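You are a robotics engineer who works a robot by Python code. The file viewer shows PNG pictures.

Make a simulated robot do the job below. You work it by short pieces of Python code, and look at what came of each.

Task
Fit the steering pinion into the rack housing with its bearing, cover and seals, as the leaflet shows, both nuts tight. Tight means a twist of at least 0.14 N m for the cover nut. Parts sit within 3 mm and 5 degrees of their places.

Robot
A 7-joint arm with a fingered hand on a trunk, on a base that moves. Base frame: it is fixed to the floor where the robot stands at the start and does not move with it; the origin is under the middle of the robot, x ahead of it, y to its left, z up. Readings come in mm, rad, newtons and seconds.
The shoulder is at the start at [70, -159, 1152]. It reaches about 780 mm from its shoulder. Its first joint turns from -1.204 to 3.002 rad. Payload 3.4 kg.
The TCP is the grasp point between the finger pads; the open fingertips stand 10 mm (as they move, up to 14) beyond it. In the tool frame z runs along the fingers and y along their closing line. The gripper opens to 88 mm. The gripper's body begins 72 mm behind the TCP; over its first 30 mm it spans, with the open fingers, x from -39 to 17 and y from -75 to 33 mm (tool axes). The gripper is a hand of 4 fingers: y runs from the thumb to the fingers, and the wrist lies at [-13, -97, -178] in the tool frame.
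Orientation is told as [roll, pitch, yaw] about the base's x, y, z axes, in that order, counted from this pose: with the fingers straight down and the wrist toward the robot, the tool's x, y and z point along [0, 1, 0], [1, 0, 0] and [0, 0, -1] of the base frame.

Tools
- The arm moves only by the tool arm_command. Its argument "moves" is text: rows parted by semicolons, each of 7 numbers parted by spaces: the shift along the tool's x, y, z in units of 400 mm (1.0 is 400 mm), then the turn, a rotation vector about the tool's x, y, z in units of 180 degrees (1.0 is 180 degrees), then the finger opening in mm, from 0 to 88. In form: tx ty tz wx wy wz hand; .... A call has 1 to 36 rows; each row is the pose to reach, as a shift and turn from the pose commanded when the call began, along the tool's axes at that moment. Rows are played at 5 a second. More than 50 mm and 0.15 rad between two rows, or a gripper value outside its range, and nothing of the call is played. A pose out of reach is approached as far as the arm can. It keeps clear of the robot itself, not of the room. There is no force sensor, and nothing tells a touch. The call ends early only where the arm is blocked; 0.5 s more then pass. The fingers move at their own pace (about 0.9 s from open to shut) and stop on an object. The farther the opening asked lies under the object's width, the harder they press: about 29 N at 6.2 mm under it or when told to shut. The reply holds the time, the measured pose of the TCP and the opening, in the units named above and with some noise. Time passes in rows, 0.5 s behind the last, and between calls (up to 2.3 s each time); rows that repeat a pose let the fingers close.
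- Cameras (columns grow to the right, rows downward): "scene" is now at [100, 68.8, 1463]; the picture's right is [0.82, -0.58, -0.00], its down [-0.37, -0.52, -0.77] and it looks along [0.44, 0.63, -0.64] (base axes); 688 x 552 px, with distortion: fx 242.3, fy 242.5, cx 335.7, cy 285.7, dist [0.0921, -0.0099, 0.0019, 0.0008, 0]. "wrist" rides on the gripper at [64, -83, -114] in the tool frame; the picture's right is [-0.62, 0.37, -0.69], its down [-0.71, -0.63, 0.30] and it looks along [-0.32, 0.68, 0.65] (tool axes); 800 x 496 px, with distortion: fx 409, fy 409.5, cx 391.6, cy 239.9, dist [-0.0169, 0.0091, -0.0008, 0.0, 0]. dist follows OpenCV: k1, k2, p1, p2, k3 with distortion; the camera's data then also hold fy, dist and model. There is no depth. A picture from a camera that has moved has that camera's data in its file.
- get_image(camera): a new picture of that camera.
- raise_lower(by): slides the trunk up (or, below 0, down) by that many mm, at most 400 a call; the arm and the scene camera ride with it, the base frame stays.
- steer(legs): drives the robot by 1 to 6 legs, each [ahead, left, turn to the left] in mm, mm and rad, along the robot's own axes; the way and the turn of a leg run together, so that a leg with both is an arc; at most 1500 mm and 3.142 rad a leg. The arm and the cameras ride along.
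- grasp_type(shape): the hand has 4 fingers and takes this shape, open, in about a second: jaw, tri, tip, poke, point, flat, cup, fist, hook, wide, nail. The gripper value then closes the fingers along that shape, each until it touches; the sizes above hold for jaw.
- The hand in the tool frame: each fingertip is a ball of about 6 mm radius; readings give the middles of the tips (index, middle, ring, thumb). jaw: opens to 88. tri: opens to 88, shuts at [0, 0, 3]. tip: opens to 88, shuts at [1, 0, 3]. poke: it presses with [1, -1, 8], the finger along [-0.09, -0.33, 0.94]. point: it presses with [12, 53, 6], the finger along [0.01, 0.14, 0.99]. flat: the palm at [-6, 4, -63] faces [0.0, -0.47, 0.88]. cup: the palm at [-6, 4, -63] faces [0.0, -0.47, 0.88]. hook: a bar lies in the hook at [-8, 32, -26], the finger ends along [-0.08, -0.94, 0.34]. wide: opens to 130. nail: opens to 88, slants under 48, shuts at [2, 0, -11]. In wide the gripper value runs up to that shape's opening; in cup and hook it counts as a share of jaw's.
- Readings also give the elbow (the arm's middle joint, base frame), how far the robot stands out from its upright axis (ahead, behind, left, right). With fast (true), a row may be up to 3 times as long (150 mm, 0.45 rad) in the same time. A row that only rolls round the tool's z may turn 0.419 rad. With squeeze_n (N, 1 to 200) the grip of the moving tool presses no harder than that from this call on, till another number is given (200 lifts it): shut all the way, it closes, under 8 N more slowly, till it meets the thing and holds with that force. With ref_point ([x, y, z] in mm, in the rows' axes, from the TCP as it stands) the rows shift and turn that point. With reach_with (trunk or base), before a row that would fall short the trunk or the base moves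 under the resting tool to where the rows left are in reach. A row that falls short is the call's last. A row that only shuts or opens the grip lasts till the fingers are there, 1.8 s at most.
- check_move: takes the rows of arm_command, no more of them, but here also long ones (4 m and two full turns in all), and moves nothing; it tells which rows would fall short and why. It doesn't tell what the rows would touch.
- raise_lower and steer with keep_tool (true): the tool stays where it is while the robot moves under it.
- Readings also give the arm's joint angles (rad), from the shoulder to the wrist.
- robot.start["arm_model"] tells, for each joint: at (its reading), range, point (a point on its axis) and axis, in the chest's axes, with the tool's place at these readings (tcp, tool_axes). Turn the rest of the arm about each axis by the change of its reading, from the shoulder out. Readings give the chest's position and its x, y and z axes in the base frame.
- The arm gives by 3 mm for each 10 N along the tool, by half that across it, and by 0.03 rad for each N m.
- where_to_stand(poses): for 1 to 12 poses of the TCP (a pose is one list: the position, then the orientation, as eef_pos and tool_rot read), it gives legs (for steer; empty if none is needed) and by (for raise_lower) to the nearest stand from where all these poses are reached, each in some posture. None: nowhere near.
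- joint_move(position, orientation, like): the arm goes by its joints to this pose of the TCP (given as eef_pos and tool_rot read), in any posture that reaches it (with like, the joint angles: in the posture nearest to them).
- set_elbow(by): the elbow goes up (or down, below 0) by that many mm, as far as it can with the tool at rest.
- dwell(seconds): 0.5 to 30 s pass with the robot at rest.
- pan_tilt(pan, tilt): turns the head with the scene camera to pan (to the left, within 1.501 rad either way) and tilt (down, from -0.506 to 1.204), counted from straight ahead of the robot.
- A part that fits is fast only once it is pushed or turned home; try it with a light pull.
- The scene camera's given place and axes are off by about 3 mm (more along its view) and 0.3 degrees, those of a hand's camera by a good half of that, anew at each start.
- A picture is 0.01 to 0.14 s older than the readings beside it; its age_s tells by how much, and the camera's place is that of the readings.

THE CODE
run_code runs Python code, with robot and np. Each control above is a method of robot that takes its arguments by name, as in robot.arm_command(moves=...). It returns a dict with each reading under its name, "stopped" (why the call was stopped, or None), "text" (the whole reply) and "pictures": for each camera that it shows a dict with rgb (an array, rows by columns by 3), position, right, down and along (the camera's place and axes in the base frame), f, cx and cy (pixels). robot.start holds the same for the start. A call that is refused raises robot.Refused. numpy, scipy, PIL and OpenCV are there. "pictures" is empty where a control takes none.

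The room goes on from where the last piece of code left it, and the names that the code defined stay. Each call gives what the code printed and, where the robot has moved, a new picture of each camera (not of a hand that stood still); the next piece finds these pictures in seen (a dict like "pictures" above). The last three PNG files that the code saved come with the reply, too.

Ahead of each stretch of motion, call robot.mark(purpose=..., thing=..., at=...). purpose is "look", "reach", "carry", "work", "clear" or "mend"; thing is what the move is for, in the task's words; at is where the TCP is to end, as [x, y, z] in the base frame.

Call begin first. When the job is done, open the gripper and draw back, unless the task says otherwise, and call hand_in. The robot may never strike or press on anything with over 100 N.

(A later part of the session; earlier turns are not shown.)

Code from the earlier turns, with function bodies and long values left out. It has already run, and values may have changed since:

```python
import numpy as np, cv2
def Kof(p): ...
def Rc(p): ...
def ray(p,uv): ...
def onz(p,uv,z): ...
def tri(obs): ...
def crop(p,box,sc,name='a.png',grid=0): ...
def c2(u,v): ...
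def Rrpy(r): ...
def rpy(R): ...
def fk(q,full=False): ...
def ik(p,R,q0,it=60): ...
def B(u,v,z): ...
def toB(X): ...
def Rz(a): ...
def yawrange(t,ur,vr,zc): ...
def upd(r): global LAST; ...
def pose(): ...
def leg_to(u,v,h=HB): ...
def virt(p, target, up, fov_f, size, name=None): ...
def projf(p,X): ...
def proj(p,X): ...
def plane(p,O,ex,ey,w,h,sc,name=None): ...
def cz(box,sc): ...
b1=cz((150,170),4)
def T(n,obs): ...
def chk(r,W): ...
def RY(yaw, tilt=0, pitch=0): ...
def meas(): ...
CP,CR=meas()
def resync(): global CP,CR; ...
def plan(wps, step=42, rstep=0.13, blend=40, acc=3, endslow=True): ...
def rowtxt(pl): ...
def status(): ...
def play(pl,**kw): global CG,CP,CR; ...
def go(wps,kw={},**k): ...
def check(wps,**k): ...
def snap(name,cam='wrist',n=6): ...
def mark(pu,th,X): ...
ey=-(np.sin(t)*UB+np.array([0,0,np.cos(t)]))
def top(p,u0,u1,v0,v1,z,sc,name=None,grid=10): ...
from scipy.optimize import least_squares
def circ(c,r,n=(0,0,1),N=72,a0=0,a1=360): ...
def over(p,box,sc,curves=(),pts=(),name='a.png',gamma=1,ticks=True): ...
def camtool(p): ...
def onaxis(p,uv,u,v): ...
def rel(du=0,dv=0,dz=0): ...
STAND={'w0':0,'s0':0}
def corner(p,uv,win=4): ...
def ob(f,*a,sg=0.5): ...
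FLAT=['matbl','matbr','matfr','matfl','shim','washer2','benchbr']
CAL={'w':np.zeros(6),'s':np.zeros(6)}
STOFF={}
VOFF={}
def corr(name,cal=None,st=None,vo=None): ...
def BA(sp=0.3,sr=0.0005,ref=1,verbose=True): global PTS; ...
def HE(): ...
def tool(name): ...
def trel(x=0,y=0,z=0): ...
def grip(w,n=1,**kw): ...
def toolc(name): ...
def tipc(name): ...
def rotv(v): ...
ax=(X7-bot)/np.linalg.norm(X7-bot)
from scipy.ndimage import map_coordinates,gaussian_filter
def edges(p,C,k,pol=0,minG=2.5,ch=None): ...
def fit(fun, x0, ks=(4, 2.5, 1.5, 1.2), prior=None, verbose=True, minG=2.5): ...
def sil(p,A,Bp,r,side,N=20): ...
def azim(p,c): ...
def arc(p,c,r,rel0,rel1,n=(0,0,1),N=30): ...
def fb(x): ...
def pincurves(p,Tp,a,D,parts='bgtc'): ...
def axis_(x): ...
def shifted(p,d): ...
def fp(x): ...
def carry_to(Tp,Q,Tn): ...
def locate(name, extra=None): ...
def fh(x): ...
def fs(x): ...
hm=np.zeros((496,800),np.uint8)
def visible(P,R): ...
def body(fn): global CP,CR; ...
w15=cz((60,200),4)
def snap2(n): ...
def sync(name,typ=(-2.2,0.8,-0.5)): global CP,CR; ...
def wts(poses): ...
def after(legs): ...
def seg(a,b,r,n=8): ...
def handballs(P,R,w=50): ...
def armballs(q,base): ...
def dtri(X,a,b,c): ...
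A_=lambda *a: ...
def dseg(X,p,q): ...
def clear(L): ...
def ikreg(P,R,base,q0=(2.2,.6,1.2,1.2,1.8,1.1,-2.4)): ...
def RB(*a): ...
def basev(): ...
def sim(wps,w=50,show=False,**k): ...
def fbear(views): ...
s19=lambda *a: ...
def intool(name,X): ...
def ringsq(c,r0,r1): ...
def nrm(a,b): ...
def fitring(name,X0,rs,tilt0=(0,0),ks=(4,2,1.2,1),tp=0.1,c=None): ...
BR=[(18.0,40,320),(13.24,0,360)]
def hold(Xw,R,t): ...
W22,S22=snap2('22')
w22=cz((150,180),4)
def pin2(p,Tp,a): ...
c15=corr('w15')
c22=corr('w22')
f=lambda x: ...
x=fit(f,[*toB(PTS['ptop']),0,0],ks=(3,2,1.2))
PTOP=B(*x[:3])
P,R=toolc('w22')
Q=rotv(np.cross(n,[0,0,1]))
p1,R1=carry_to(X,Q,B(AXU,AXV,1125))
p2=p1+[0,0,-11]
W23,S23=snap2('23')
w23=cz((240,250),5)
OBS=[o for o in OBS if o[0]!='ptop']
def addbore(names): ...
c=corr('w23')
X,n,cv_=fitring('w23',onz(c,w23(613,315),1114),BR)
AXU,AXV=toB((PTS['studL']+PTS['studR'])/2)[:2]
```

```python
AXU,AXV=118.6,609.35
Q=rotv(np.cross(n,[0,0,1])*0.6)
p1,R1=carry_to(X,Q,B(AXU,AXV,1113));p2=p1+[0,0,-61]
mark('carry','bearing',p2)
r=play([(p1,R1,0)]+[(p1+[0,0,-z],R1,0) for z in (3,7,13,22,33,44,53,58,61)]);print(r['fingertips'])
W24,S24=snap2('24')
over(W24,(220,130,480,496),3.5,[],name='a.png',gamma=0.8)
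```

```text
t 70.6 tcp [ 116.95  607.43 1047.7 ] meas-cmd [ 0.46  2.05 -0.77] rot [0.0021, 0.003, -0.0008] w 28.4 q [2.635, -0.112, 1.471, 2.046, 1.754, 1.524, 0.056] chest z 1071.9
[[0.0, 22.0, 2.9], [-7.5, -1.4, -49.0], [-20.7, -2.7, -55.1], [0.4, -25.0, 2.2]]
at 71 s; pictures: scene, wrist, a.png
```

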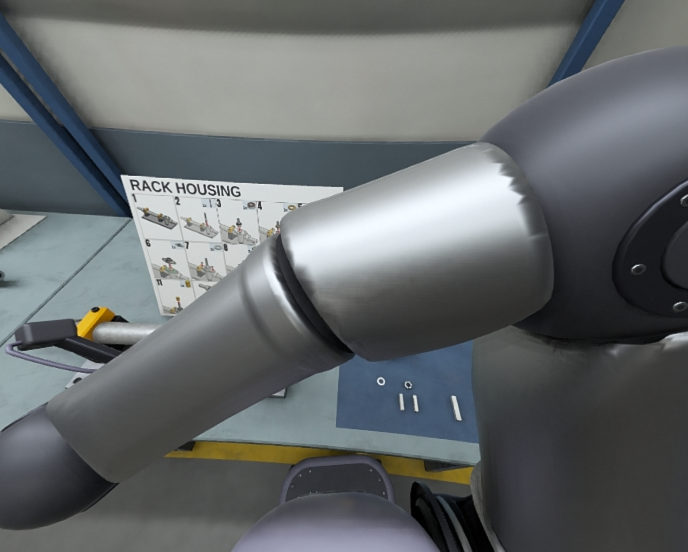

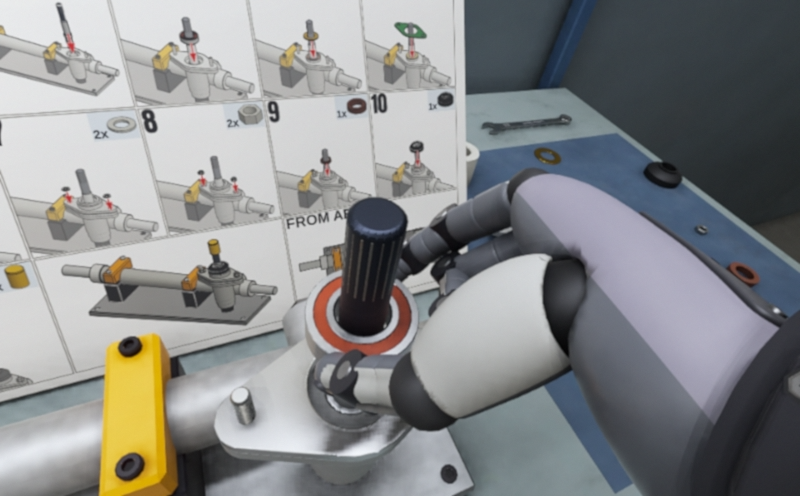

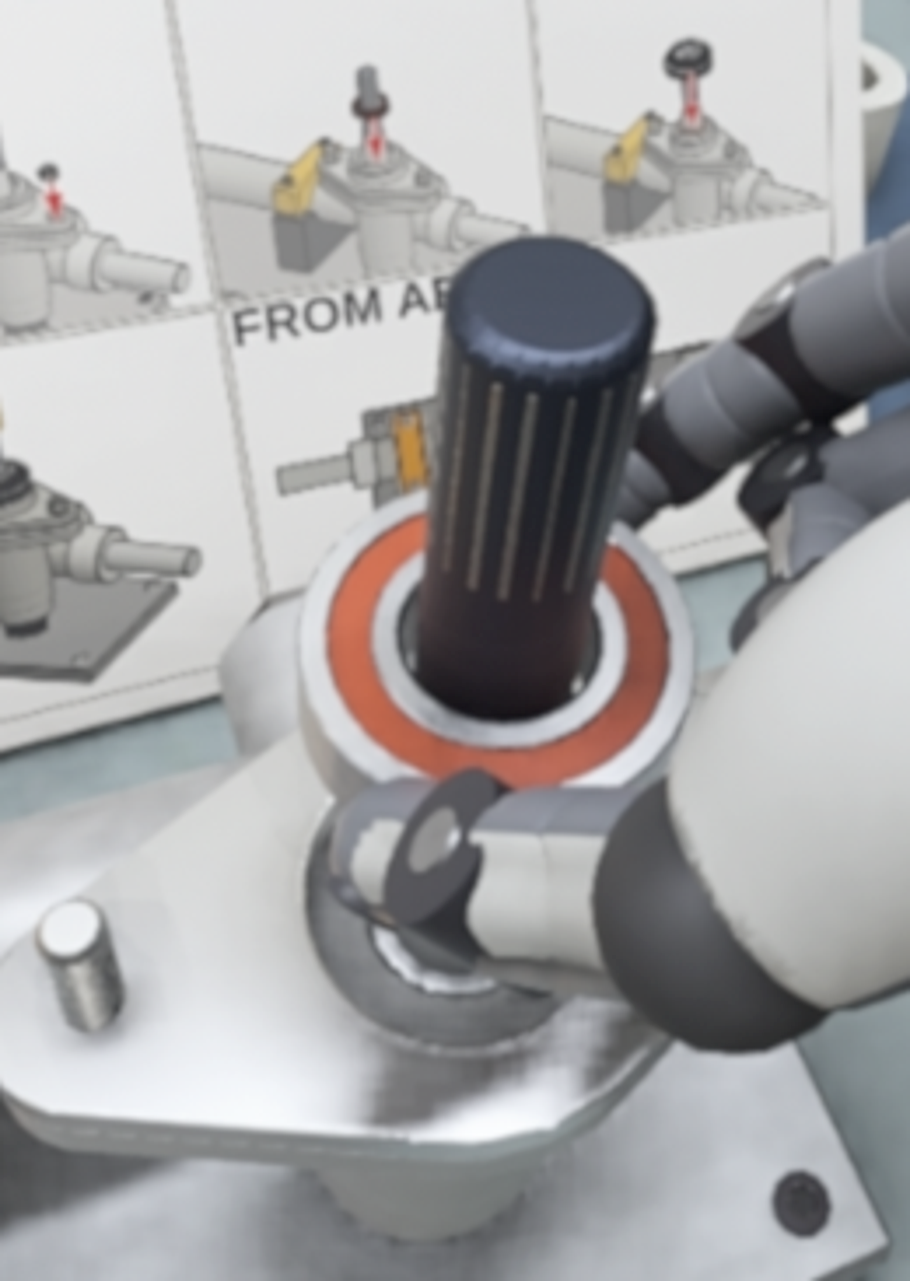

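```python
w24=cz((220,130),3.5)
ob('studL','w24',w24(73,929),sg=0.4);ob('clampB','w24',(129,345),sg=0.7);ob('clampF','w24',(129.5,466),sg=0.7);ob('benchbr','w24',corner(W24,(565,88)),sg=0.7);ob('platescrew','w24',w24(802,1203),sg=0.6)
ob('shim','w24',(547.5,156.3),sg=0.6);ob('matbr','w24',corner(W24,(617,133)),sg=0.7)
BA(sp=0.7,sr=0.001,verbose=False)
c=corr('w24')
X,n,cv_=fitring('w24',onz(c,w24(499,641),1051),[(18.0,40,125),(18.0,225,320),(13.24,-110,110)])
xt=fit(lambda x:pin2(c,B(x[0],x[1],1098.6),np.array([0,0,1.]))[:3],[AXU,AXV],ks=(4,2,1))
print('bearing',toB(X),toB(X-n*12))
over(c,(280,180,440,400),5,cv_+[k[1] for k in pin2(c,B(*xt,1098.6),np.array([0,0,1.]))[:3]],name='a.png',gamma=0.8)
```

```text
fit [118.312, 609.678, 1050.832, 0.139, -0.8] n [(60, 60), (60, 60), (49, 60)] med 0.12 sd [0.08, 0.05, 0.14, 0.56, 0.46]
fit [118.742, 609.414] n [(12, 20), (15, 20), (30, 30)] med 0.13 sd [0.04, 0.03]
bearing [ 118.31  609.68 1050.83] [ 118.3   609.77 1038.83]
at 71 s; pictures: a.png
```

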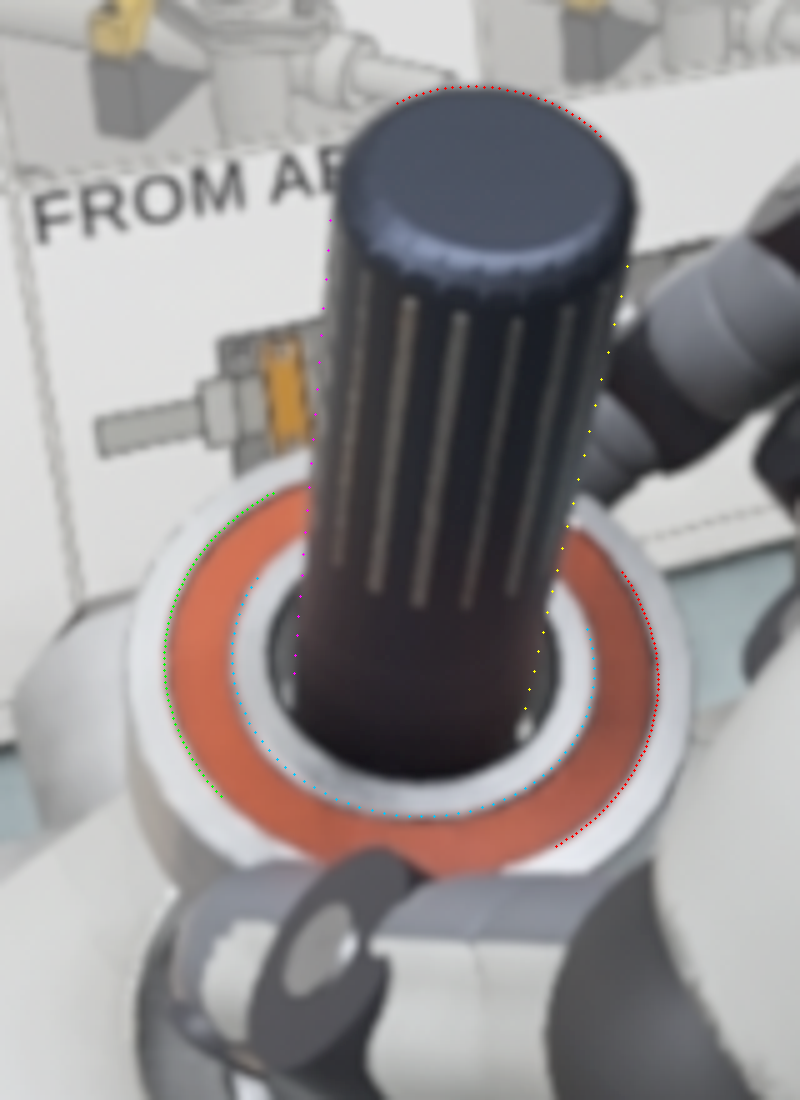

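```python
p1=rel(0.35,-0.35,-1.5)
mark('carry','bearing',p1+[0,0,-43])
r=play([(p1,CR,0)]+[(p1+[0,0,-z],CR,0) for z in (2,4,7,12,19,27,34,39,43)]);print(r['fingertips'])
W25,S25=snap2('25')
over(W25,(200,80,520,496),3,[],name='a.png',gamma=0.8)
```

```text
t 73.1 tcp [ 119.06  607.07 1003.3 ] meas-cmd [ 2.22  2.04 -0.67] rot [0.0025, 0.0039, -0.0008] w 28.4 q [2.595, -0.187, 1.405, 2.094, 1.691, 1.466, 0.178] chest z 1071.9
[[0.0, 22.0, 2.9], [-7.5, -1.4, -49.0], [-20.7, -2.7, -55.1], [-2.1, -23.8, 2.3]]
at 73 s; pictures: scene, wrist, a.png
```

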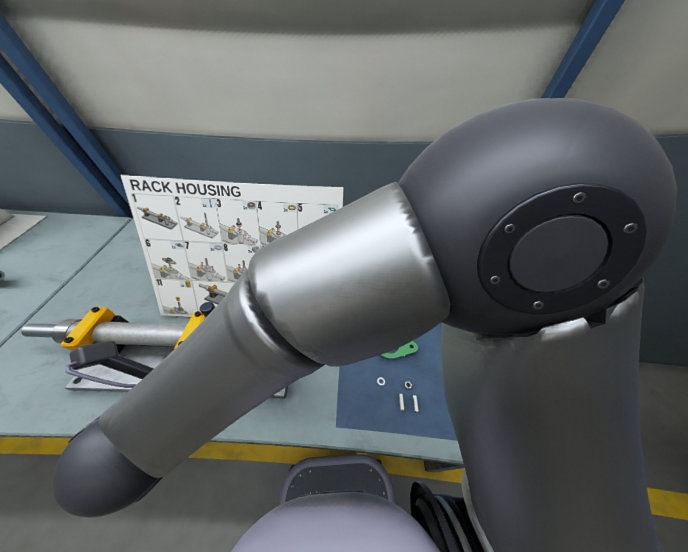

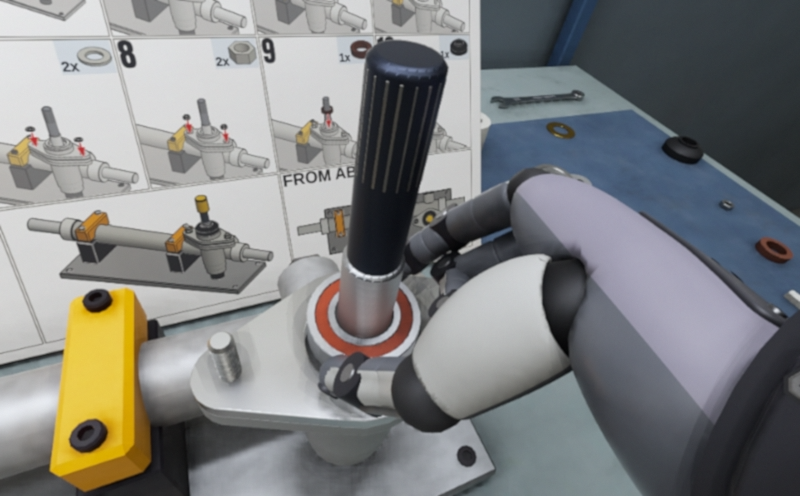

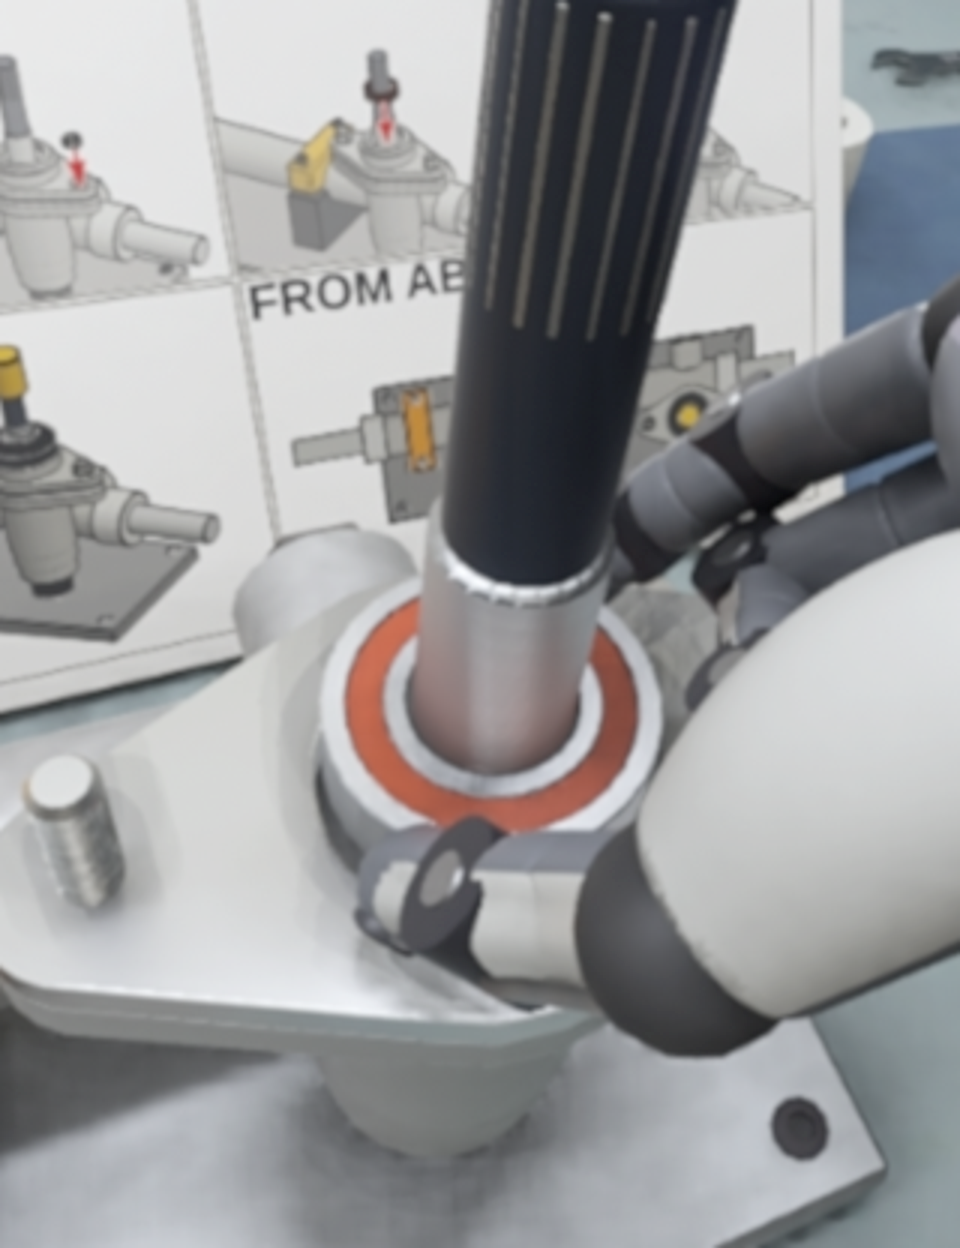

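```python
def toolray(name,uv,xp):
    c=corr(name);P,R=toolc(name);o,d=ray(c,uv);o=R.T@(o-P);d=R.T@d;return o+d*(xp-o[0])/d[0]
w21=cz((250,200),5)
for nm,uv,xp in[('mid PIP',w21(978,306),-2),('mid DIP',w21(935,508),-2),('idx DIP',w21(765,213),6),('idx PIP',w21(958,70),7),('thumb IP',w21(468,850),7)]:
    print(nm,toolray('w21',uv,xp))
P,R=toolc('w25');print('stud',R.T@(PTS['studR']-P))
c=corr('w25');over(c,(380,200,520,340),7,[circ(PTS['studR'],4),circ(PTS['studR']-[0,0,23],4)],name='a.png',gamma=0.6)
```

```text
mid PIP [ -2.    20.82 -27.44]
mid DIP [ -2.    -0.32 -31.5 ]
idx DIP [ 6.   32.15 -6.92]
idx PIP [  7.    40.03 -25.19]
thumb IP [  7.   -30.91 -14.62]
stud [-19.18  31.46 -28.15]
at 73 s; pictures: a.png
```

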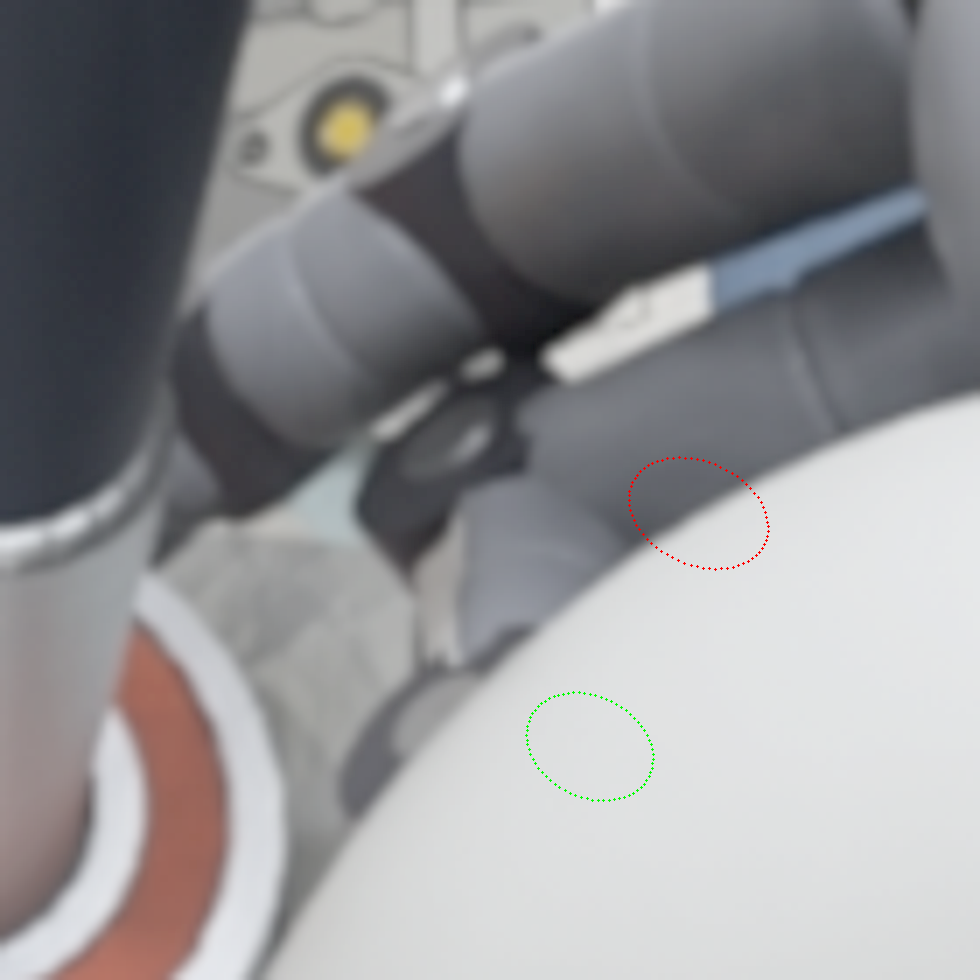

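```python
def about(c,ang,dz=0,P=None,R=None):
    P=CP if P is None else P;R=CR if R is None else R
    Q=Rz(np.radians(ang));return c+Q@(P-c)+[0,0,dz],Q@R
cB=CP+CR@np.array([2.8,-1.05,-1.0])
mark('carry','bearing',rel(dz=-6))
pl=[(*about(cB,-7*f,-z),0) for f,z in((.4,0),(.8,1),(1,2.5),(1,4.5),(1,6))]
r=play(pl)
mark('clear','bearing',CP)
r=play([(CP,CR,46),(CP,CR,48)]);print(r['fingertips'])
W26,S26=snap2('26')
over(W26,(200,180,520,456),4,[],name='a.png',gamma=0.8)
```

```text
t 74.4 tcp [117.89 606.23 998.1 ] meas-cmd [1.27 1.14 0.13] rot [0.0064, -0.0043, -0.0026] w 29.5 q [2.599, -0.26, 1.401, 2.018, 1.77, 1.525, 0.246] chest z 1072.0
t 76.1 tcp [117.02 607.62 999.  ] meas-cmd [0.4  2.53 1.03] rot [0.0053, -0.006, -0.0026] w 37.8 q [2.599, -0.262, 1.401, 2.016, 1.768, 1.527, 0.248] chest z 1071.2
[[1.8, 22.5, 3.0], [-6.8, -3.5, -43.0], [-20.7, -4.9, -49.0], [1.9, -23.8, 2.0]]
at 76 s; pictures: scene, wrist, a.png
```

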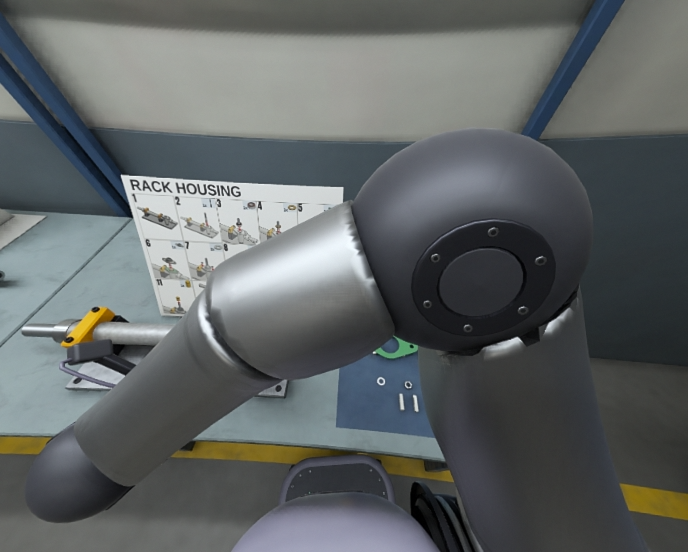

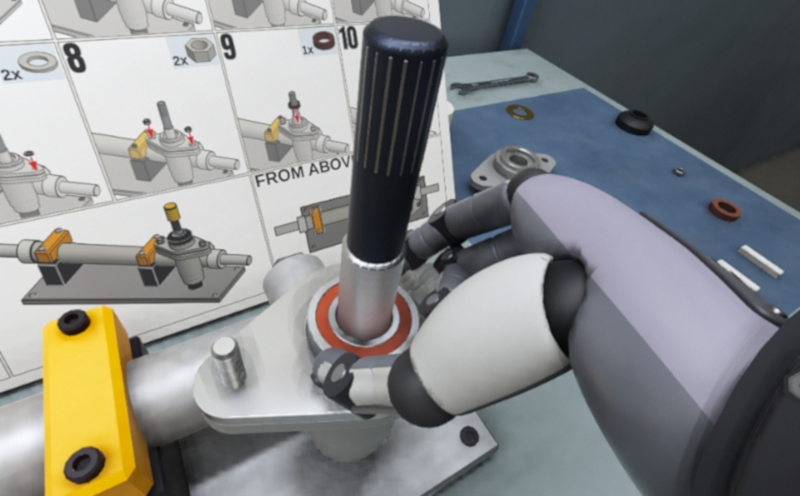

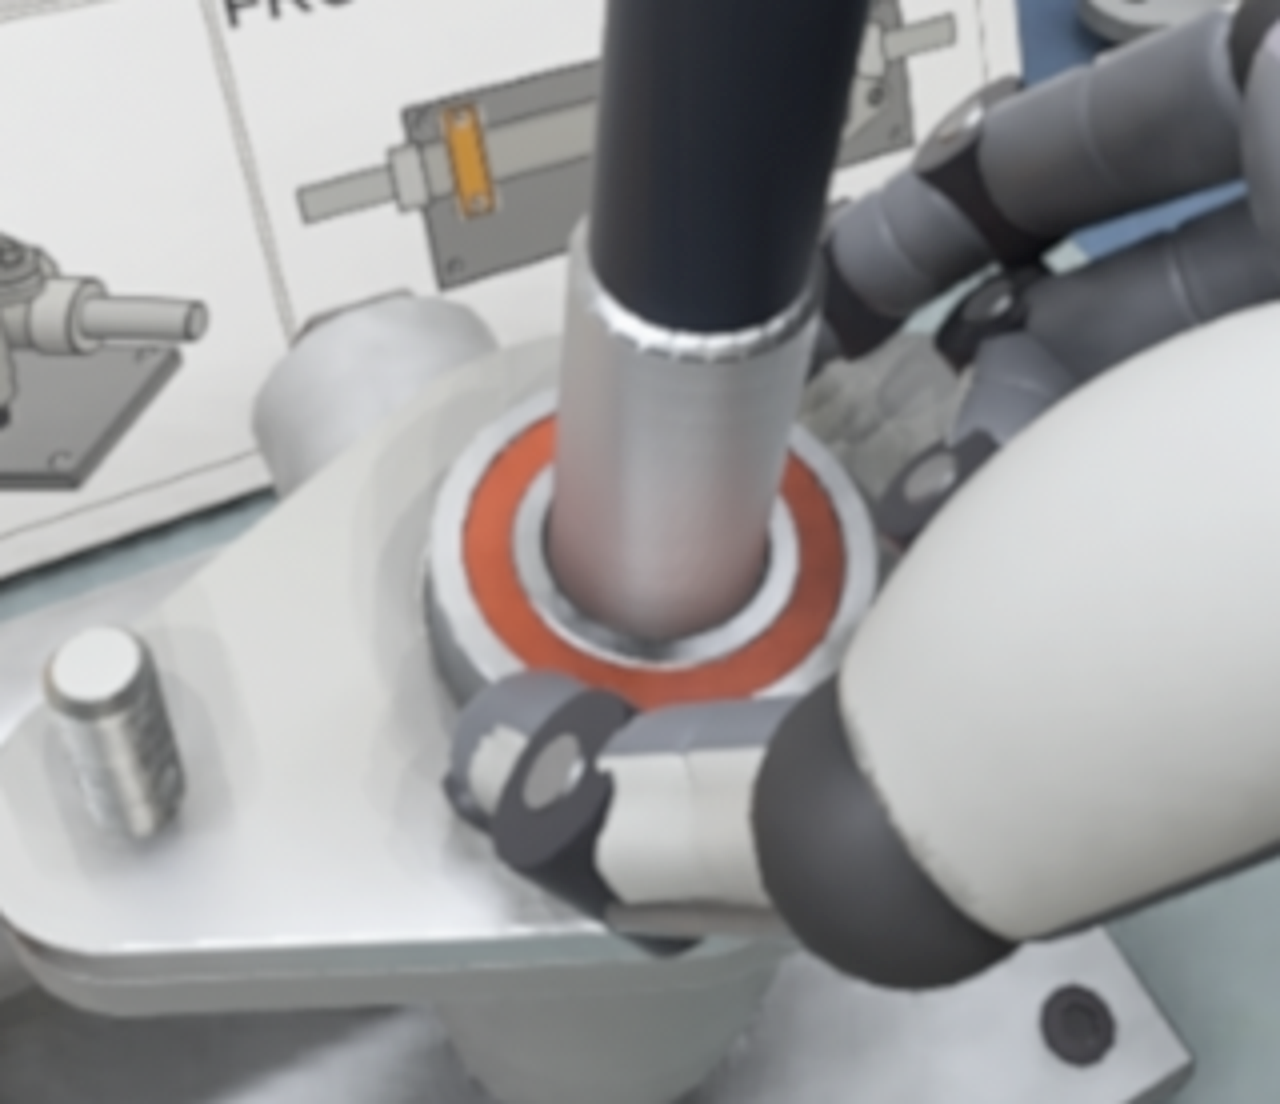

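```python
mark('clear','bearing',rel(dz=13))
r=play([(rel(dz=2),CR,50),(rel(dz=4),CR,52),(rel(dz=6),CR,52),(rel(dz=10),CR,52),(rel(dz=13),CR,52)]);print(r['fingertips'])
W27,S27=snap2('27')
over(W27,(200,180,520,456),4,[],name='a.png',gamma=0.8)
```

```text
t 77.6 tcp [ 118.17  607.83 1009.7 ] meas-cmd [ 1.54  2.74 -1.27] rot [0.0048, -0.0011, -0.0016] w 52.1 q [2.606, -0.237, 1.419, 2.005, 1.784, 1.543, 0.211] chest z 1071.2
[[0.0, 32.3, 3.9], [-7.9, -2.9, -40.4], [-21.8, -5.3, -46.8], [0.1, -33.0, 2.1]]
at 78 s; pictures: scene, wrist, a.png
```

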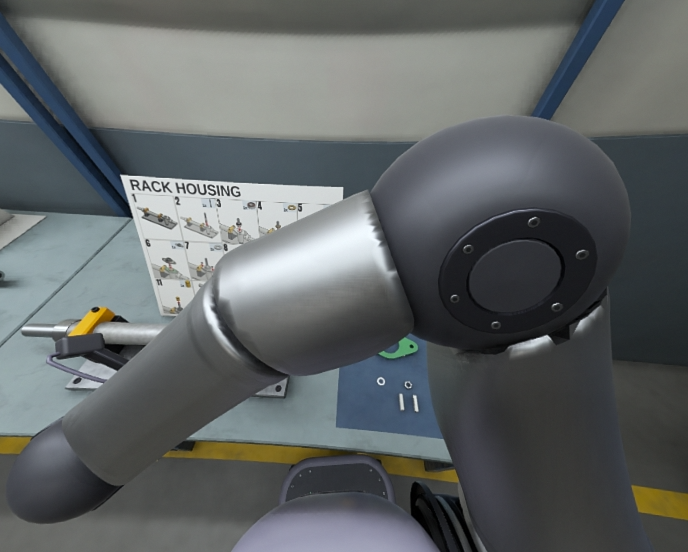

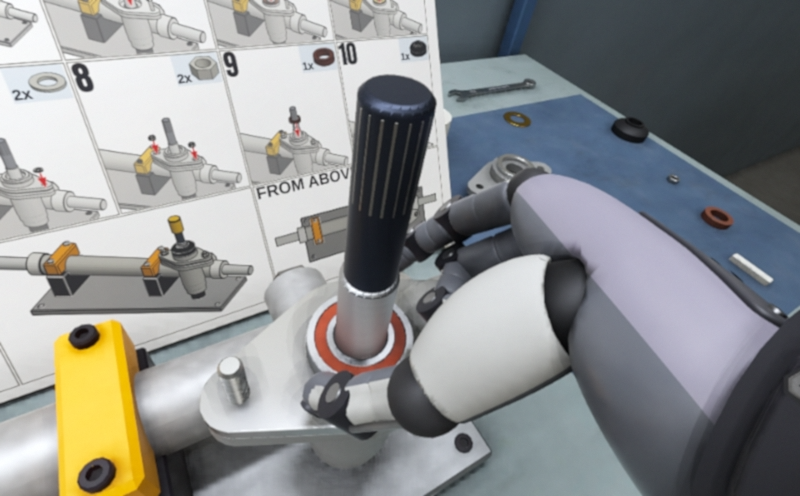

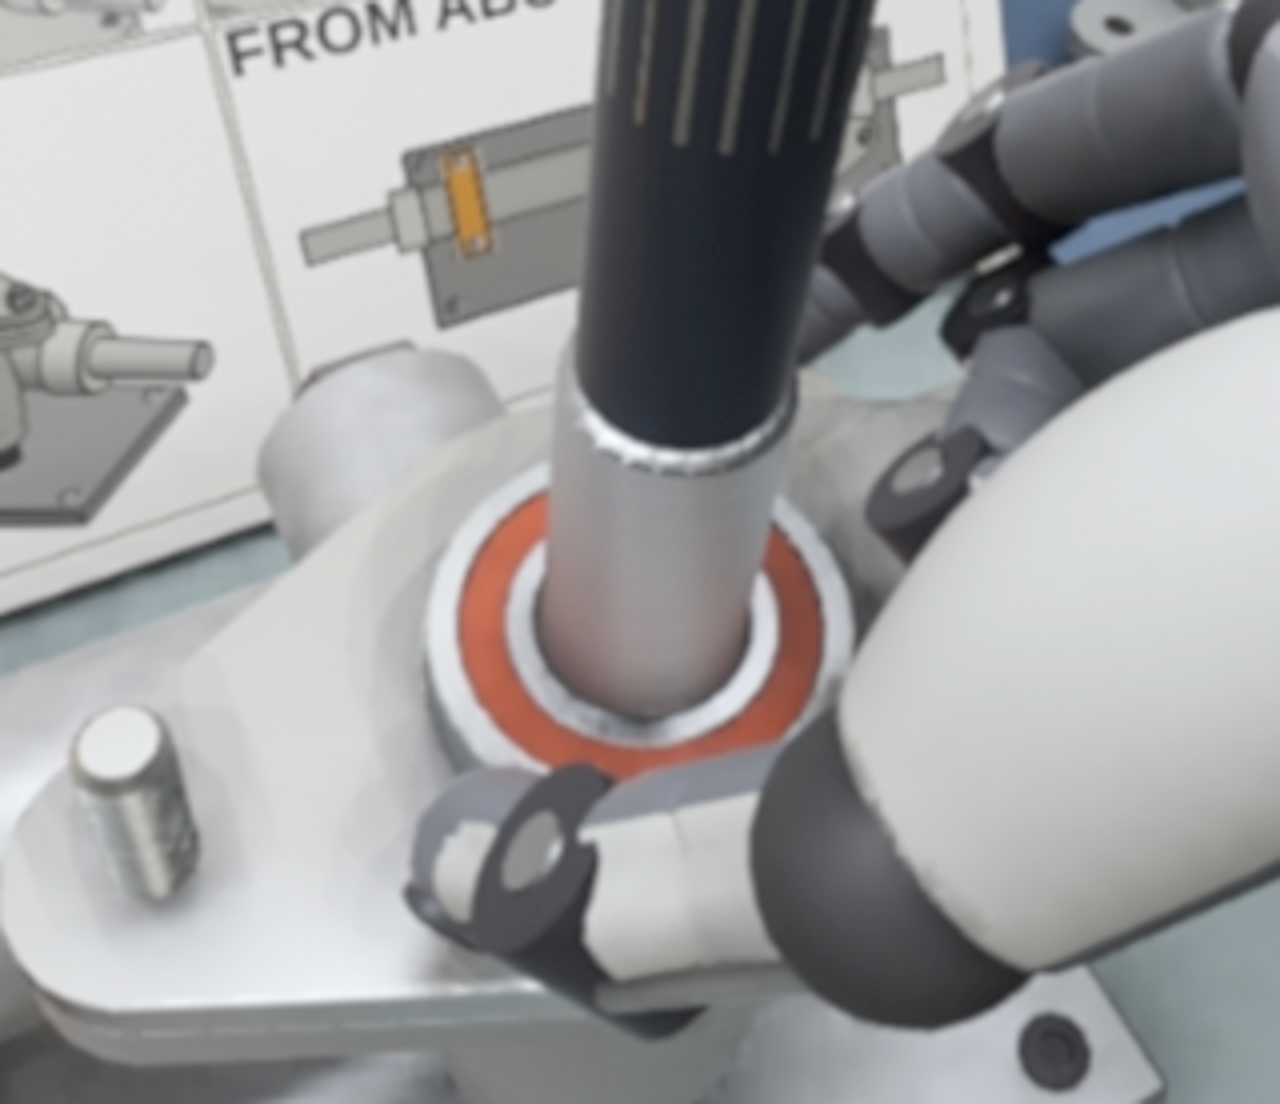

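```python
def lplane():
    a,b,c_=PTS['leafbl'],PTS['leafbr'],PTS['leaftr'];ex=(b-a)/np.linalg.norm(b-a);ey=b-c_;ey-=ex*(ey@ex);H=np.linalg.norm(ey);ey/=H
    return a-ey*H,ex,ey,np.linalg.norm(b-a),H
LO,LEX,LEY,LW,LH=lplane();print(LW,LH,ey)
def patch(p,X,ex,ey,half,sc):
    g=np.arange(-half,half+1)/sc;uu,vv=np.meshgrid(g,g);Y=X+uu[...,None]*ex+vv[...,None]*ey
    if ((Y-p['position'])@Rc(p))[...,2].min()<30: return None
    m=projf(p,Y).astype(np.float32);h,w=p['rgb'].shape[:2]
    if m[...,0].min()<1 or m[...,1].min()<1 or m[...,0].max()>w-2 or m[...,1].max()>h-2: return None
    return cv2.remap(cv2.cvtColor(p['rgb'],cv2.COLOR_RGB2GRAY).astype(np.float32),m[...,0],m[...,1],cv2.INTER_CUBIC)
LM={}
def addlm(ref,maxn):
    c=corr(ref);im=plane(c,LO,LEX,LEY,LW,LH,2);g=cv2.cvtColor(im,cv2.COLOR_RGB2GRAY)
    uu,vv=np.meshgrid(np.arange(im.shape[1])/2,np.arange(im.shape[0])/2);m=projf(c,LO+uu[...,None]*LEX+vv[...,None]*LEY)
    ok=(m[...,0]>25)&(m[...,0]<775)&(m[...,1]>25)&(m[...,1]<470)&(cv2.dilate(hm,np.ones((70,70),np.uint8))[np.clip(m[...,1],0,495).astype(int),np.clip(m[...,0],0,799).astype(int)]==0)&(vv<LH-35)&(uu>12)&(uu<LW-12)&(vv>12)
    for k in LM.values(): ok&=np.hypot(uu-k['xy'][0],vv-k['xy'][1])>24
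    for x,y in cv2.goodFeaturesToTrack(g,maxn,0.08,50,mask=ok.astype(np.uint8),blockSize=15)[:,0]/2:
        X=LO+x*LEX+y*LEY;t=patch(c,X,LEX,LEY,18,2)
        if t is not None: nm='L%d'%len(LM);LM[nm]=dict(xy=(x,y),t=cv2.GaussianBlur(t,(0,0),1.0));PTS[nm]=X
def track(name,srch=8):
    c=corr(name);out=[]
    for nm,k in LM.items():
        X=PTS[nm];q=patch(c,X,LEX,LEY,18+srch,2)
        if q is None: continue
        d=X-c['position'];dist=np.linalg.norm(d)
        if abs(d@np.cross(LEX,LEY))/dist<0.4 or dist/c['f']>1.4: continue
        s_=cv2.matchTemplate(cv2.GaussianBlur(q,(0,0),1.0),k['t'],cv2.TM_CCOEFF_NORMED);j,i=np.unravel_index(s_.argmax(),s_.shape)
        if s_.max()<0.93 or min(i,j)==0 or max(i,j)==2*srch: continue
        yy,xx=np.mgrid[-1:2,-1:2].reshape(2,-1);co=np.linalg.lstsq(np.c_[xx*xx,yy*yy,xx*yy,xx,yy,np.ones(9)],s_[j-1:j+2,i-1:i+2].ravel(),rcond=None)[0]
        dx,dy=np.linalg.solve([[2*co[0],co[2]],[co[2],2*co[1]]],-co[3:5])
        if max(abs(dx),abs(dy))>1: continue
        out.append((nm,name,proj(c,X+(i+dx-srch)/2*LEX+(j+dy-srch)/2*LEY)[0],0.25))
    return out
for ref,n_ in(('w1',22),('w2',10),('w23',20),('w16',12)): addlm(ref,n_)
print(len(LM))
new=[]
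for nm in ['w1','w2','w11','w12','w13','w14','w15','w16','w22','w23','w24','w25','w26','w27']:
    t=track(nm);new+=t;print(nm,len(t),end='; ')
from collections import Counter
cn=Counter(o[0] for o in new);print(sum(v>=3 for v in cn.values()))
```

```text
418.16181879090135 300.42338239982587 [-0.44 -0.16 -0.88]
59
w1 37; w2 21; w11 41; w12 38; w13 29; w14 29; w15 41; w16 46; w22 42; w23 47; w24 31; w25 19; w26 16; w27 19; 51
at 78 s; pictures: none, as the robot has not moved
```

```python
from scipy.sparse import lil_matrix
OBS=[o for o in OBS if o[0][0]!='L' and o[0]!='recess']+[o for o in new if cn[o[0]]>=3]
def fitstud(name,key,z=None,r=3.3):
    c=corr(name);u,v,z0=toB(PTS[key]);z=z0 if z is None else z
    x=fit(lambda x:[(c,arc(c,B(x[0],x[1],z),x[2],0,360,N=50),0)],[u,v,r],ks=(3,1.5,1),verbose=False,prior=lambda y:(y[2]-r)*1);return proj(c,B(x[0],x[1],z))[0],x
ob('studL','w25',cz((200,80),3)(61,783),'w26',cz((200,180),4)(96,665),'w27',cz((200,180),4)(119,743),sg=0.5)
ob('platescrew','w25',cz((200,80),3)(799,1128),'w26',cz((200,180),4)(1078,1025),'w27',cz((200,180),4)(1054,1051),sg=0.5)
ob('shim','w25',(560.5,130),'w26',(519.8,112),'w27',(516.5,119),sg=0.6)
def BA(sp=0.7,sr=0.001,ref=1,verbose=True):
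    global PTS
    fs=sorted({o[0] for o in OBS});vs=sorted({o[1] for o in OBS});sts=sorted({STAND.get(v,1) for v in vs}-{ref});fi={f:i for i,f in enumerate(fs)}
    X0=[PTS[f] if f in PTS else tri([(corr(o[1]),o[2]) for o in OBS if o[0]==f])[0] for f in fs]
    k1=12+3*len(sts);k2=k1+6*len(vs)
    G_={v:(np.array([fi[o[0]] for o in OBS if o[1]==v]),np.array([o[2] for o in OBS if o[1]==v]),np.array([o[3] for o in OBS if o[1]==v])) for v in vs}
    li=[fi[f] for f in fs if f[0]=='L'];fl=[fi[f] for f in FLAT if f in fi]
    def vres(x,i):
        v=vs[i];s_=STAND.get(v,1);st=x[12+3*sts.index(s_):][:3] if s_ in sts else np.zeros(3)
        c=corr(v,x[:6] if v[0]=='w' else x[6:12],st,x[k1+6*i:k1+6*i+6]);I,uv,sg=G_[v]
        return (projf(c,x[k2:].reshape(-1,3)[I])-uv)/sg[:,None]
    sig=np.r_[1.2,1.2,2,.002,.002,.002,2.5,2.5,4,.004,.004,.004,[3,3,.004]*len(sts),([sp]*3+[sr]*3)*len(vs)]
    x=np.r_[CAL['w'],CAL['s'],np.ravel([STOFF.get(a,np.zeros(3)) for a in sts]),np.ravel([VOFF.get(v,np.zeros(6)) for v in vs]),np.ravel(X0)];N=len(x)
    for it in range(6):
        H=np.zeros((N,N));g=np.zeros(N);H[range(k2),range(k2)]+=1/sig**2;g[:k2]+=x[:k2]/sig**2;cost=((x[:k2]/sig)**2).sum()
        for i,v in enumerate(vs):
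            r0=vres(x,i);I=G_[v][0];w=np.repeat(1/np.sqrt(1+(r0**2).sum(1)/6),2);s_=STAND.get(v,1);J=np.zeros((r0.size,N));cost+=((r0.ravel()*w)**2).sum()
            for j in list(range(0,6) if v[0]=='w' else range(6,12))+(list(range(12+3*sts.index(s_),15+3*sts.index(s_))) if s_ in sts else [])+list(range(k1+6*i,k1+6*i+6)):
                y=x.copy();h=sig[j]*1e-2;y[j]+=h;J[:,j]=(vres(y,i)-r0).ravel()/h
            for a in range(3):
                y=x.copy();y[k2+a::3]+=0.01;d=(vres(y,i)-r0)/0.01
                for m,f in enumerate(I): J[2*m:2*m+2,k2+3*f+a]=d[m]
            J*=w[:,None];H+=J.T@J;g+=J.T@(r0.ravel()*w)
        z=k2+3*np.array(fl)+2;M=np.eye(len(z))-1/len(z);H[np.ix_(z,z)]+=M;g[z]+=M@x[z]
        H[range(k2,N),range(k2,N)]+=1e-4
        x=x-np.linalg.solve(H,g)
    CAL['w']=x[:6];CAL['s']=x[6:12]
    for i,a in enumerate(sts): STOFF[a]=x[12+3*i:15+3*i]
    for i,v in enumerate(vs): VOFF[v]=x[k1+6*i:k1+6*i+6]
    PTS.update(dict(zip(fs,x[k2:].reshape(-1,3))))
    if verbose:
        sd=np.sqrt(np.diag(np.linalg.inv(H)));print('cost',cost,2*len(OBS),{k:np.round(v,4).tolist() for k,v in CAL.items()},sd[:6].round(4).tolist(),{k:np.round(v,4).tolist() for k,v in STOFF.items()})
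        for f in fs:
            if f[0]!='L': print(f,toB(PTS[f]),end=' | ')
        print();print([(fs[f],v,np.round(e*s_,1).tolist()) for i,v in enumerate(vs) for f,e,s_ in zip(G_[v][0],vres(x,i),G_[v][2]) if np.abs(e).max()>3])
        print('voff rms',np.sqrt((np.array([VOFF[v] for v in vs if v[0]=='w'])**2).mean(0)).round(4).tolist())
BA()
AXU,AXV=toB((PTS['studL']+PTS['studR'])/2)[:2];print(AXU,AXV)
for nm in('w11','w12','w14','w15','w23'):
    c=corr(nm);fit(lambda x:[(c,arc(c,B(x[0],x[1],x[2]),x[3],-105,105,N=50),0)],[AXU,AXV,989.3,21.4],ks=(3,1.5,1),prior=lambda y:(y[:2]-[AXU,AXV])*10)
for nm in('w25','w26','w27'):
    c=corr(nm);fit(lambda x:[(c,arc(c,B(x[0],x[1],x[2]),r_,a0,a1,N=40),0) for r_,a0,a1 in[(18.0,50,125),(18.0,235,310),(13.24,-100,100)]],[AXU,AXV,1006 if nm=='w25' else 1000],ks=(4,2,1))
```

```text
cost 149.7728169147265 1198 {'w': [-0.1532, 0.6694, 1.1879, -0.0005, -0.001, 0.0008], 's': [1.9934, -5.5555, -4.4671, 0.002, -0.0013, 0.0062]} [0.5506, 0.602, 0.9877, 0.0006, 0.0007, 0.0011] {0: [-0.0764, -0.486, -0.0011], 2: [0.0116, 0.2238, -0.0001], 3: [0.1589, -0.0248, -0.0002]}
bearing [480.38 532.04 872.02] | benchbr [591.69  -1.53 861.84] | captop [178.49 434.21 893.47] | clampB [187.54 708.45 962.97] | clampF [124.94 708.61 964.24] | coverL [284.84 367.48 876.51] | coverR [284.34 271.8  877.37] | gasketL [193.11 369.49 870.49] | leafbl [236.97 857.47 863.64] | leafbr [232.3  437.17 866.3 ] | leaftr [ 383.    435.83 1126.54] | matbl [437.05 425.95 861.83] | matbr [433.85  16.83 862.16] | matfl [ 27.75 429.55 862.  ] | matfr [ 25.31  19.92 861.93] | nut2 [211.82  89.77 866.51] | pintop [ 388.38  365.81 1047.64] | platescrew [ 82.13 543.93 875.49] | seal [140.19 111.31 868.47] | shim [401.91 194.77 862.73] | standcorner [424.19 435.39 864.44] | studL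 [ 118.95  656.89 1012.05] | studR [ 118.28  560.68 1012.34] | washer1 [111.78 343.1  864.15] | washer2 [551.9  279.97 862.5 ] | 
[('leafbr', 'w11', [-2.2, -0.3])]
voff rms [0.5075, 0.5147, 0.418, 0.0006, 0.0006, 0.0003]
118.61487544865624 608.786267357237
fit [118.609, 608.675, 989.385, 21.406] n [(48, 50)] med 0.12 sd [0.04, 0.07, 0.34, 0.05]
fit [118.615, 608.788, 989.249, 21.31] n [(48, 50)] med 0.14 sd [0.04, 0.03, 0.32, 0.06]
fit [118.613, 608.78, 989.113, 21.143] n [(48, 50)] med 0.24 sd [0.04, 0.03, 0.22, 0.05]
fit [118.61, 608.698, 989.279, 21.279] n [(48, 50)] med 0.12 sd [0.04, 0.05, 0.27, 0.05]
fit [118.604, 608.733, 988.911, 21.42] n [(47, 50)] med 0.11 sd [0.04, 0.07, 0.35, 0.05]
fit [118.799, 608.219, 1006.144] n [(40, 40), (40, 40), (32, 40)] med 0.12 sd [0.08, 0.05, 0.14]
fit [118.735, 608.418, 997.843] n [(40, 40), (37, 40), (36, 40)] med 0.14 sd [0.09, 0.07, 0.15]
fit [117.965, 609.317, 998.519] n [(38, 40), (40, 40), (28, 40)] med 0.08 sd [0.08, 0.05, 0.15]
at 78 s; pictures: none, as the robot has not moved
```

```python
def locate(name,extra=(),verbose=True,sp=0.8,sr=0.001):
    o=track(name)+[(f,name,np.array(uv,float),sg) for f,uv,sg in extra]
    X=np.array([PTS[a[0]] for a in o]);uv=np.array([a[2] for a in o]);sg=np.array([a[3] for a in o])[:,None]
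    f=lambda x:np.r_[((projf(corr(name,vo=x),X)-uv)/sg).ravel(),x/np.array([sp]*3+[sr]*3)]
    r=least_squares(f,np.zeros(6),x_scale=[1,1,1,.001,.001,.001],loss='soft_l1',f_scale=2);VOFF[name]=r.x
    if verbose: print('locate',name,len(o),'rms',np.sqrt((r.fun[:-6]**2).mean()).round(2),r.x.round(4).tolist())
    return corr(name)
def bearz(nm,z0=997):
    c=corr(nm);return fit(lambda x:[(c,arc(c,B(x[0],x[1],x[2]),r_,a0,a1,N=40),0) for r_,a0,a1 in[(18.0,60,120),(18.0,240,300),(13.24,50,100),(13.24,260,310)]],[AXU,AXV,z0],ks=(3,2,1),prior=lambda y:(y[:2]-[AXU,AXV])*2)
p1=rel(-0.8,0,0)
mark('work','bearing',p1+[0,0,-14])
r=play([(p1,CR,36),(p1,CR,24),(p1,CR,22)]+[(p1+[0,0,-z],CR,22) for z in (2.5,5,7,9,11,12.5,14)]);print(r['fingertips'])
W28,S28=snap2('28');c=locate('w28');bearz('w28');print(toB(toolc('w28')[0]))
over(W28,(200,180,520,456),4,[],name='a.png',gamma=0.8)
```

```text
t 81.0 tcp [ 114.85  605.23 1004.  ] meas-cmd [-0.97  0.14  7.03] rot [0.0166, -0.0048, -0.0036] w 20.4 q [2.601, -0.251, 1.41, 2.019, 1.77, 1.532, 0.246] chest z 1071.5
[[1.7, 13.4, 2.6], [-6.7, -2.5, -44.9], [-21.4, -4.9, -50.5], [1.9, -16.1, 2.0]]
locate w28 16 rms 0.17 [-0.5235, 0.8246, -1.0555, -0.0001, -0.0004, -0.0008]
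fit [118.342, 609.337, 997.236] n [(30, 40), (40, 40), (26, 40), (38, 40)] med 0.13 sd [0.09, 0.05, 0.14]
[ 115.75  605.52 1004.89]
at 81 s; pictures: scene, wrist, a.png
```

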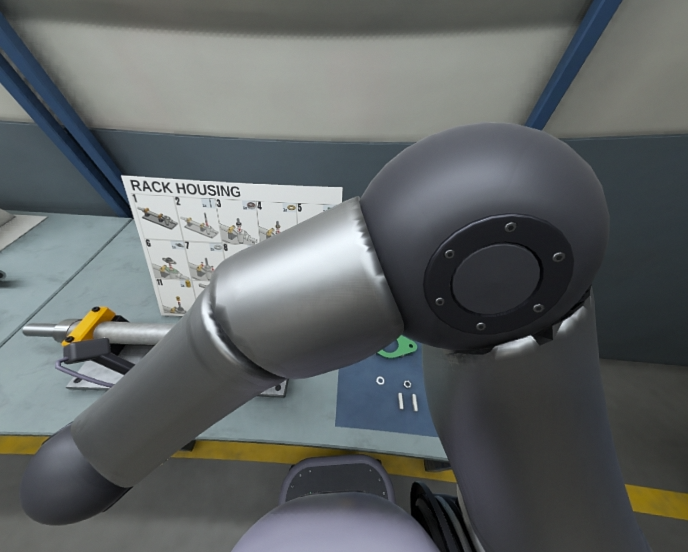

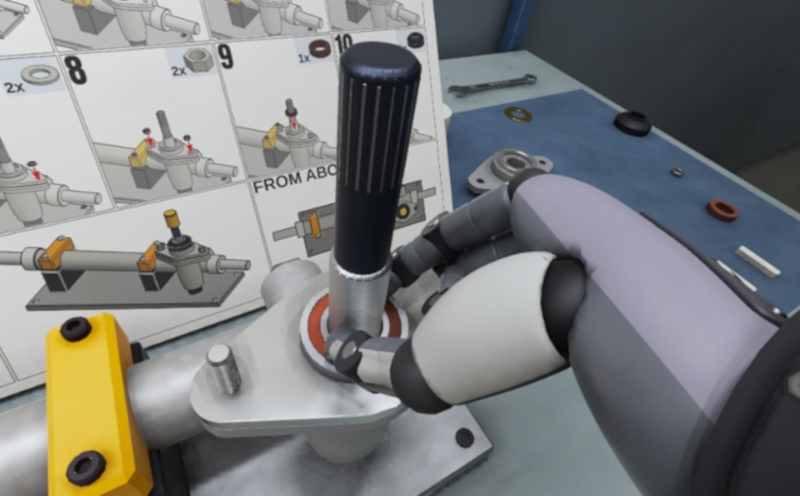

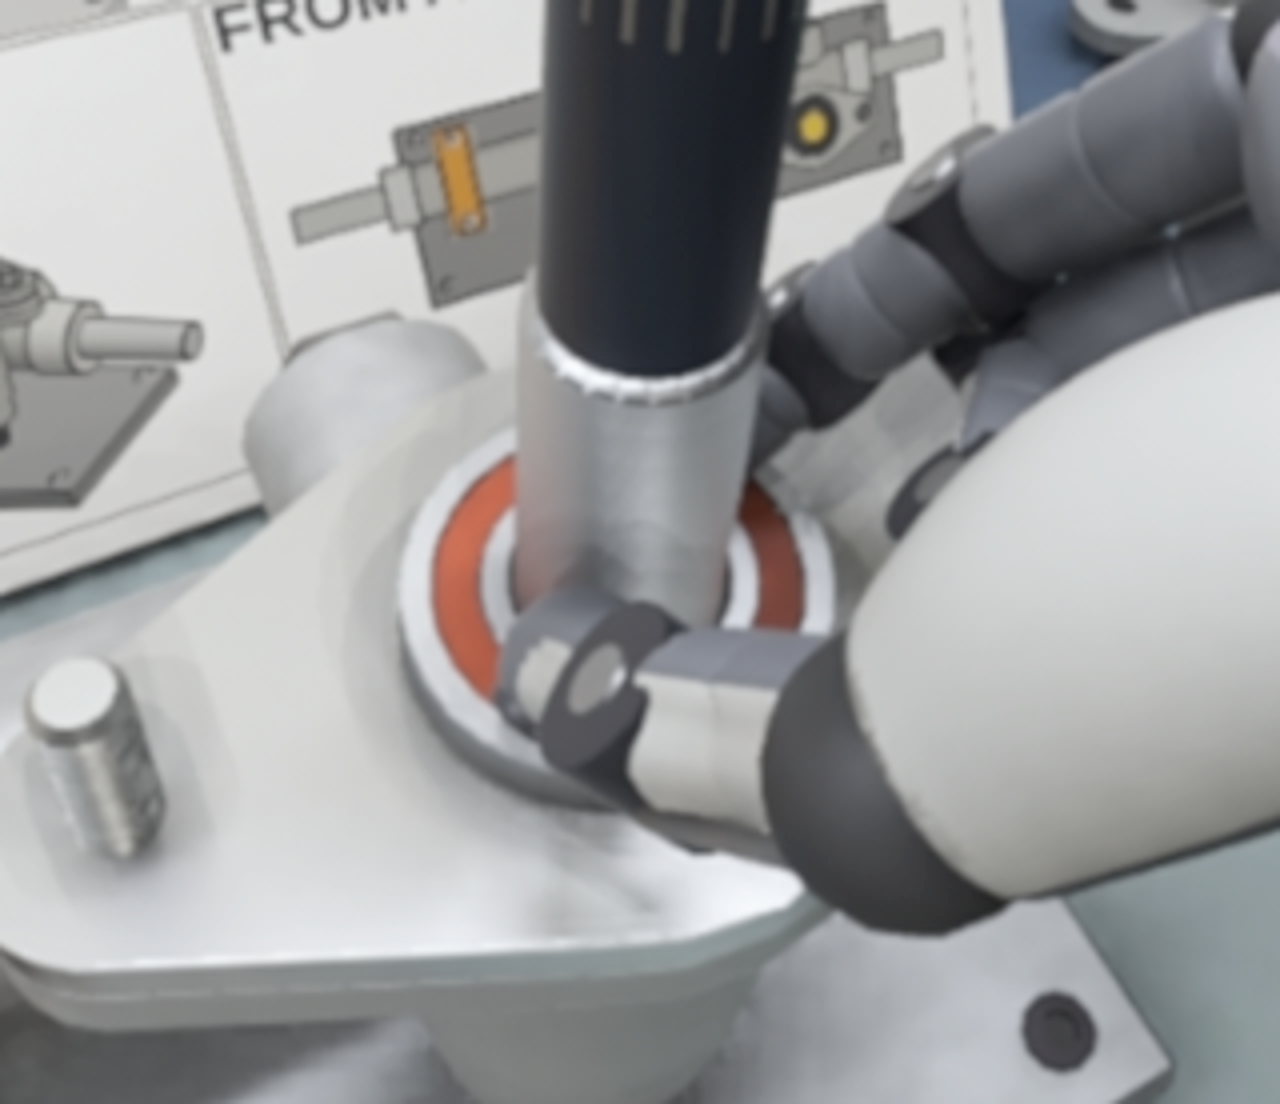

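```python
def prof(c,center,r_list,zs,relaz,name=None):
    pass
def vprofile(nm,r_,relaz,z0,z1,cen=None):
    c=corr(nm);cen=B(AXU,AXV,0) if cen is None else cen;a=azim(c,cen)
    zs=np.arange(z0,z1,0.25);g=c['rgb'].astype(float).mean(2);out=[]
    for z in zs:
        q=proj(c,circ(np.r_[cen[:2],z],r_,N=25,a0=a+relaz[0],a1=a+relaz[1]));out.append(map_coordinates(g,[q[:,1],q[:,0]],order=1).mean())
    return zs,np.array(out)
import matplotlib;matplotlib.use('Agg');import matplotlib.pyplot as plt
fig,ax=plt.subplots(3,1,figsize=(12,12))
for nm,ra in(('w11',(100,135)),('w11',(215,250)),('w12',(225,245)),('w14',(225,240)),('w14',(115,135)),('w22',(115,135))):
    ax[0].plot(*vprofile(nm,21.4,ra,975,996),label=nm+str(ra))
ax[0].legend();ax[0].grid()
for nm,ra in(('w28',(-45,-15)),('w28',(-20,10)),('w27',(-62,-50)),('w26',(-62,-50))):
    ax[1].plot(*vprofile(nm,21,ra,982,1004),label=nm+str(ra))
ax[1].legend();ax[1].grid()
for nm,ra in(('w19',(-40,40)),('w19',(140,220))):
    ax[2].plot(*vprofile(nm,21 if ra[0]<0 else 10.3,ra,852,880,PTS['bearing']),label=nm+str(ra))
ax[2].legend();ax[2].grid();plt.tight_layout();plt.savefig('a.png',dpi=90);plt.close()
```

```text
Traceback (most recent call last):
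  File "code66", line 10, in <module>
    import matplotlib;matplotlib.use('Agg');import matplotlib.pyplot as plt
    ^^^^^^^^^^^^^^^^^
ModuleNotFoundError: No module named 'matplotlib'
at 81 s; pictures: none, as the robot has not moved
```

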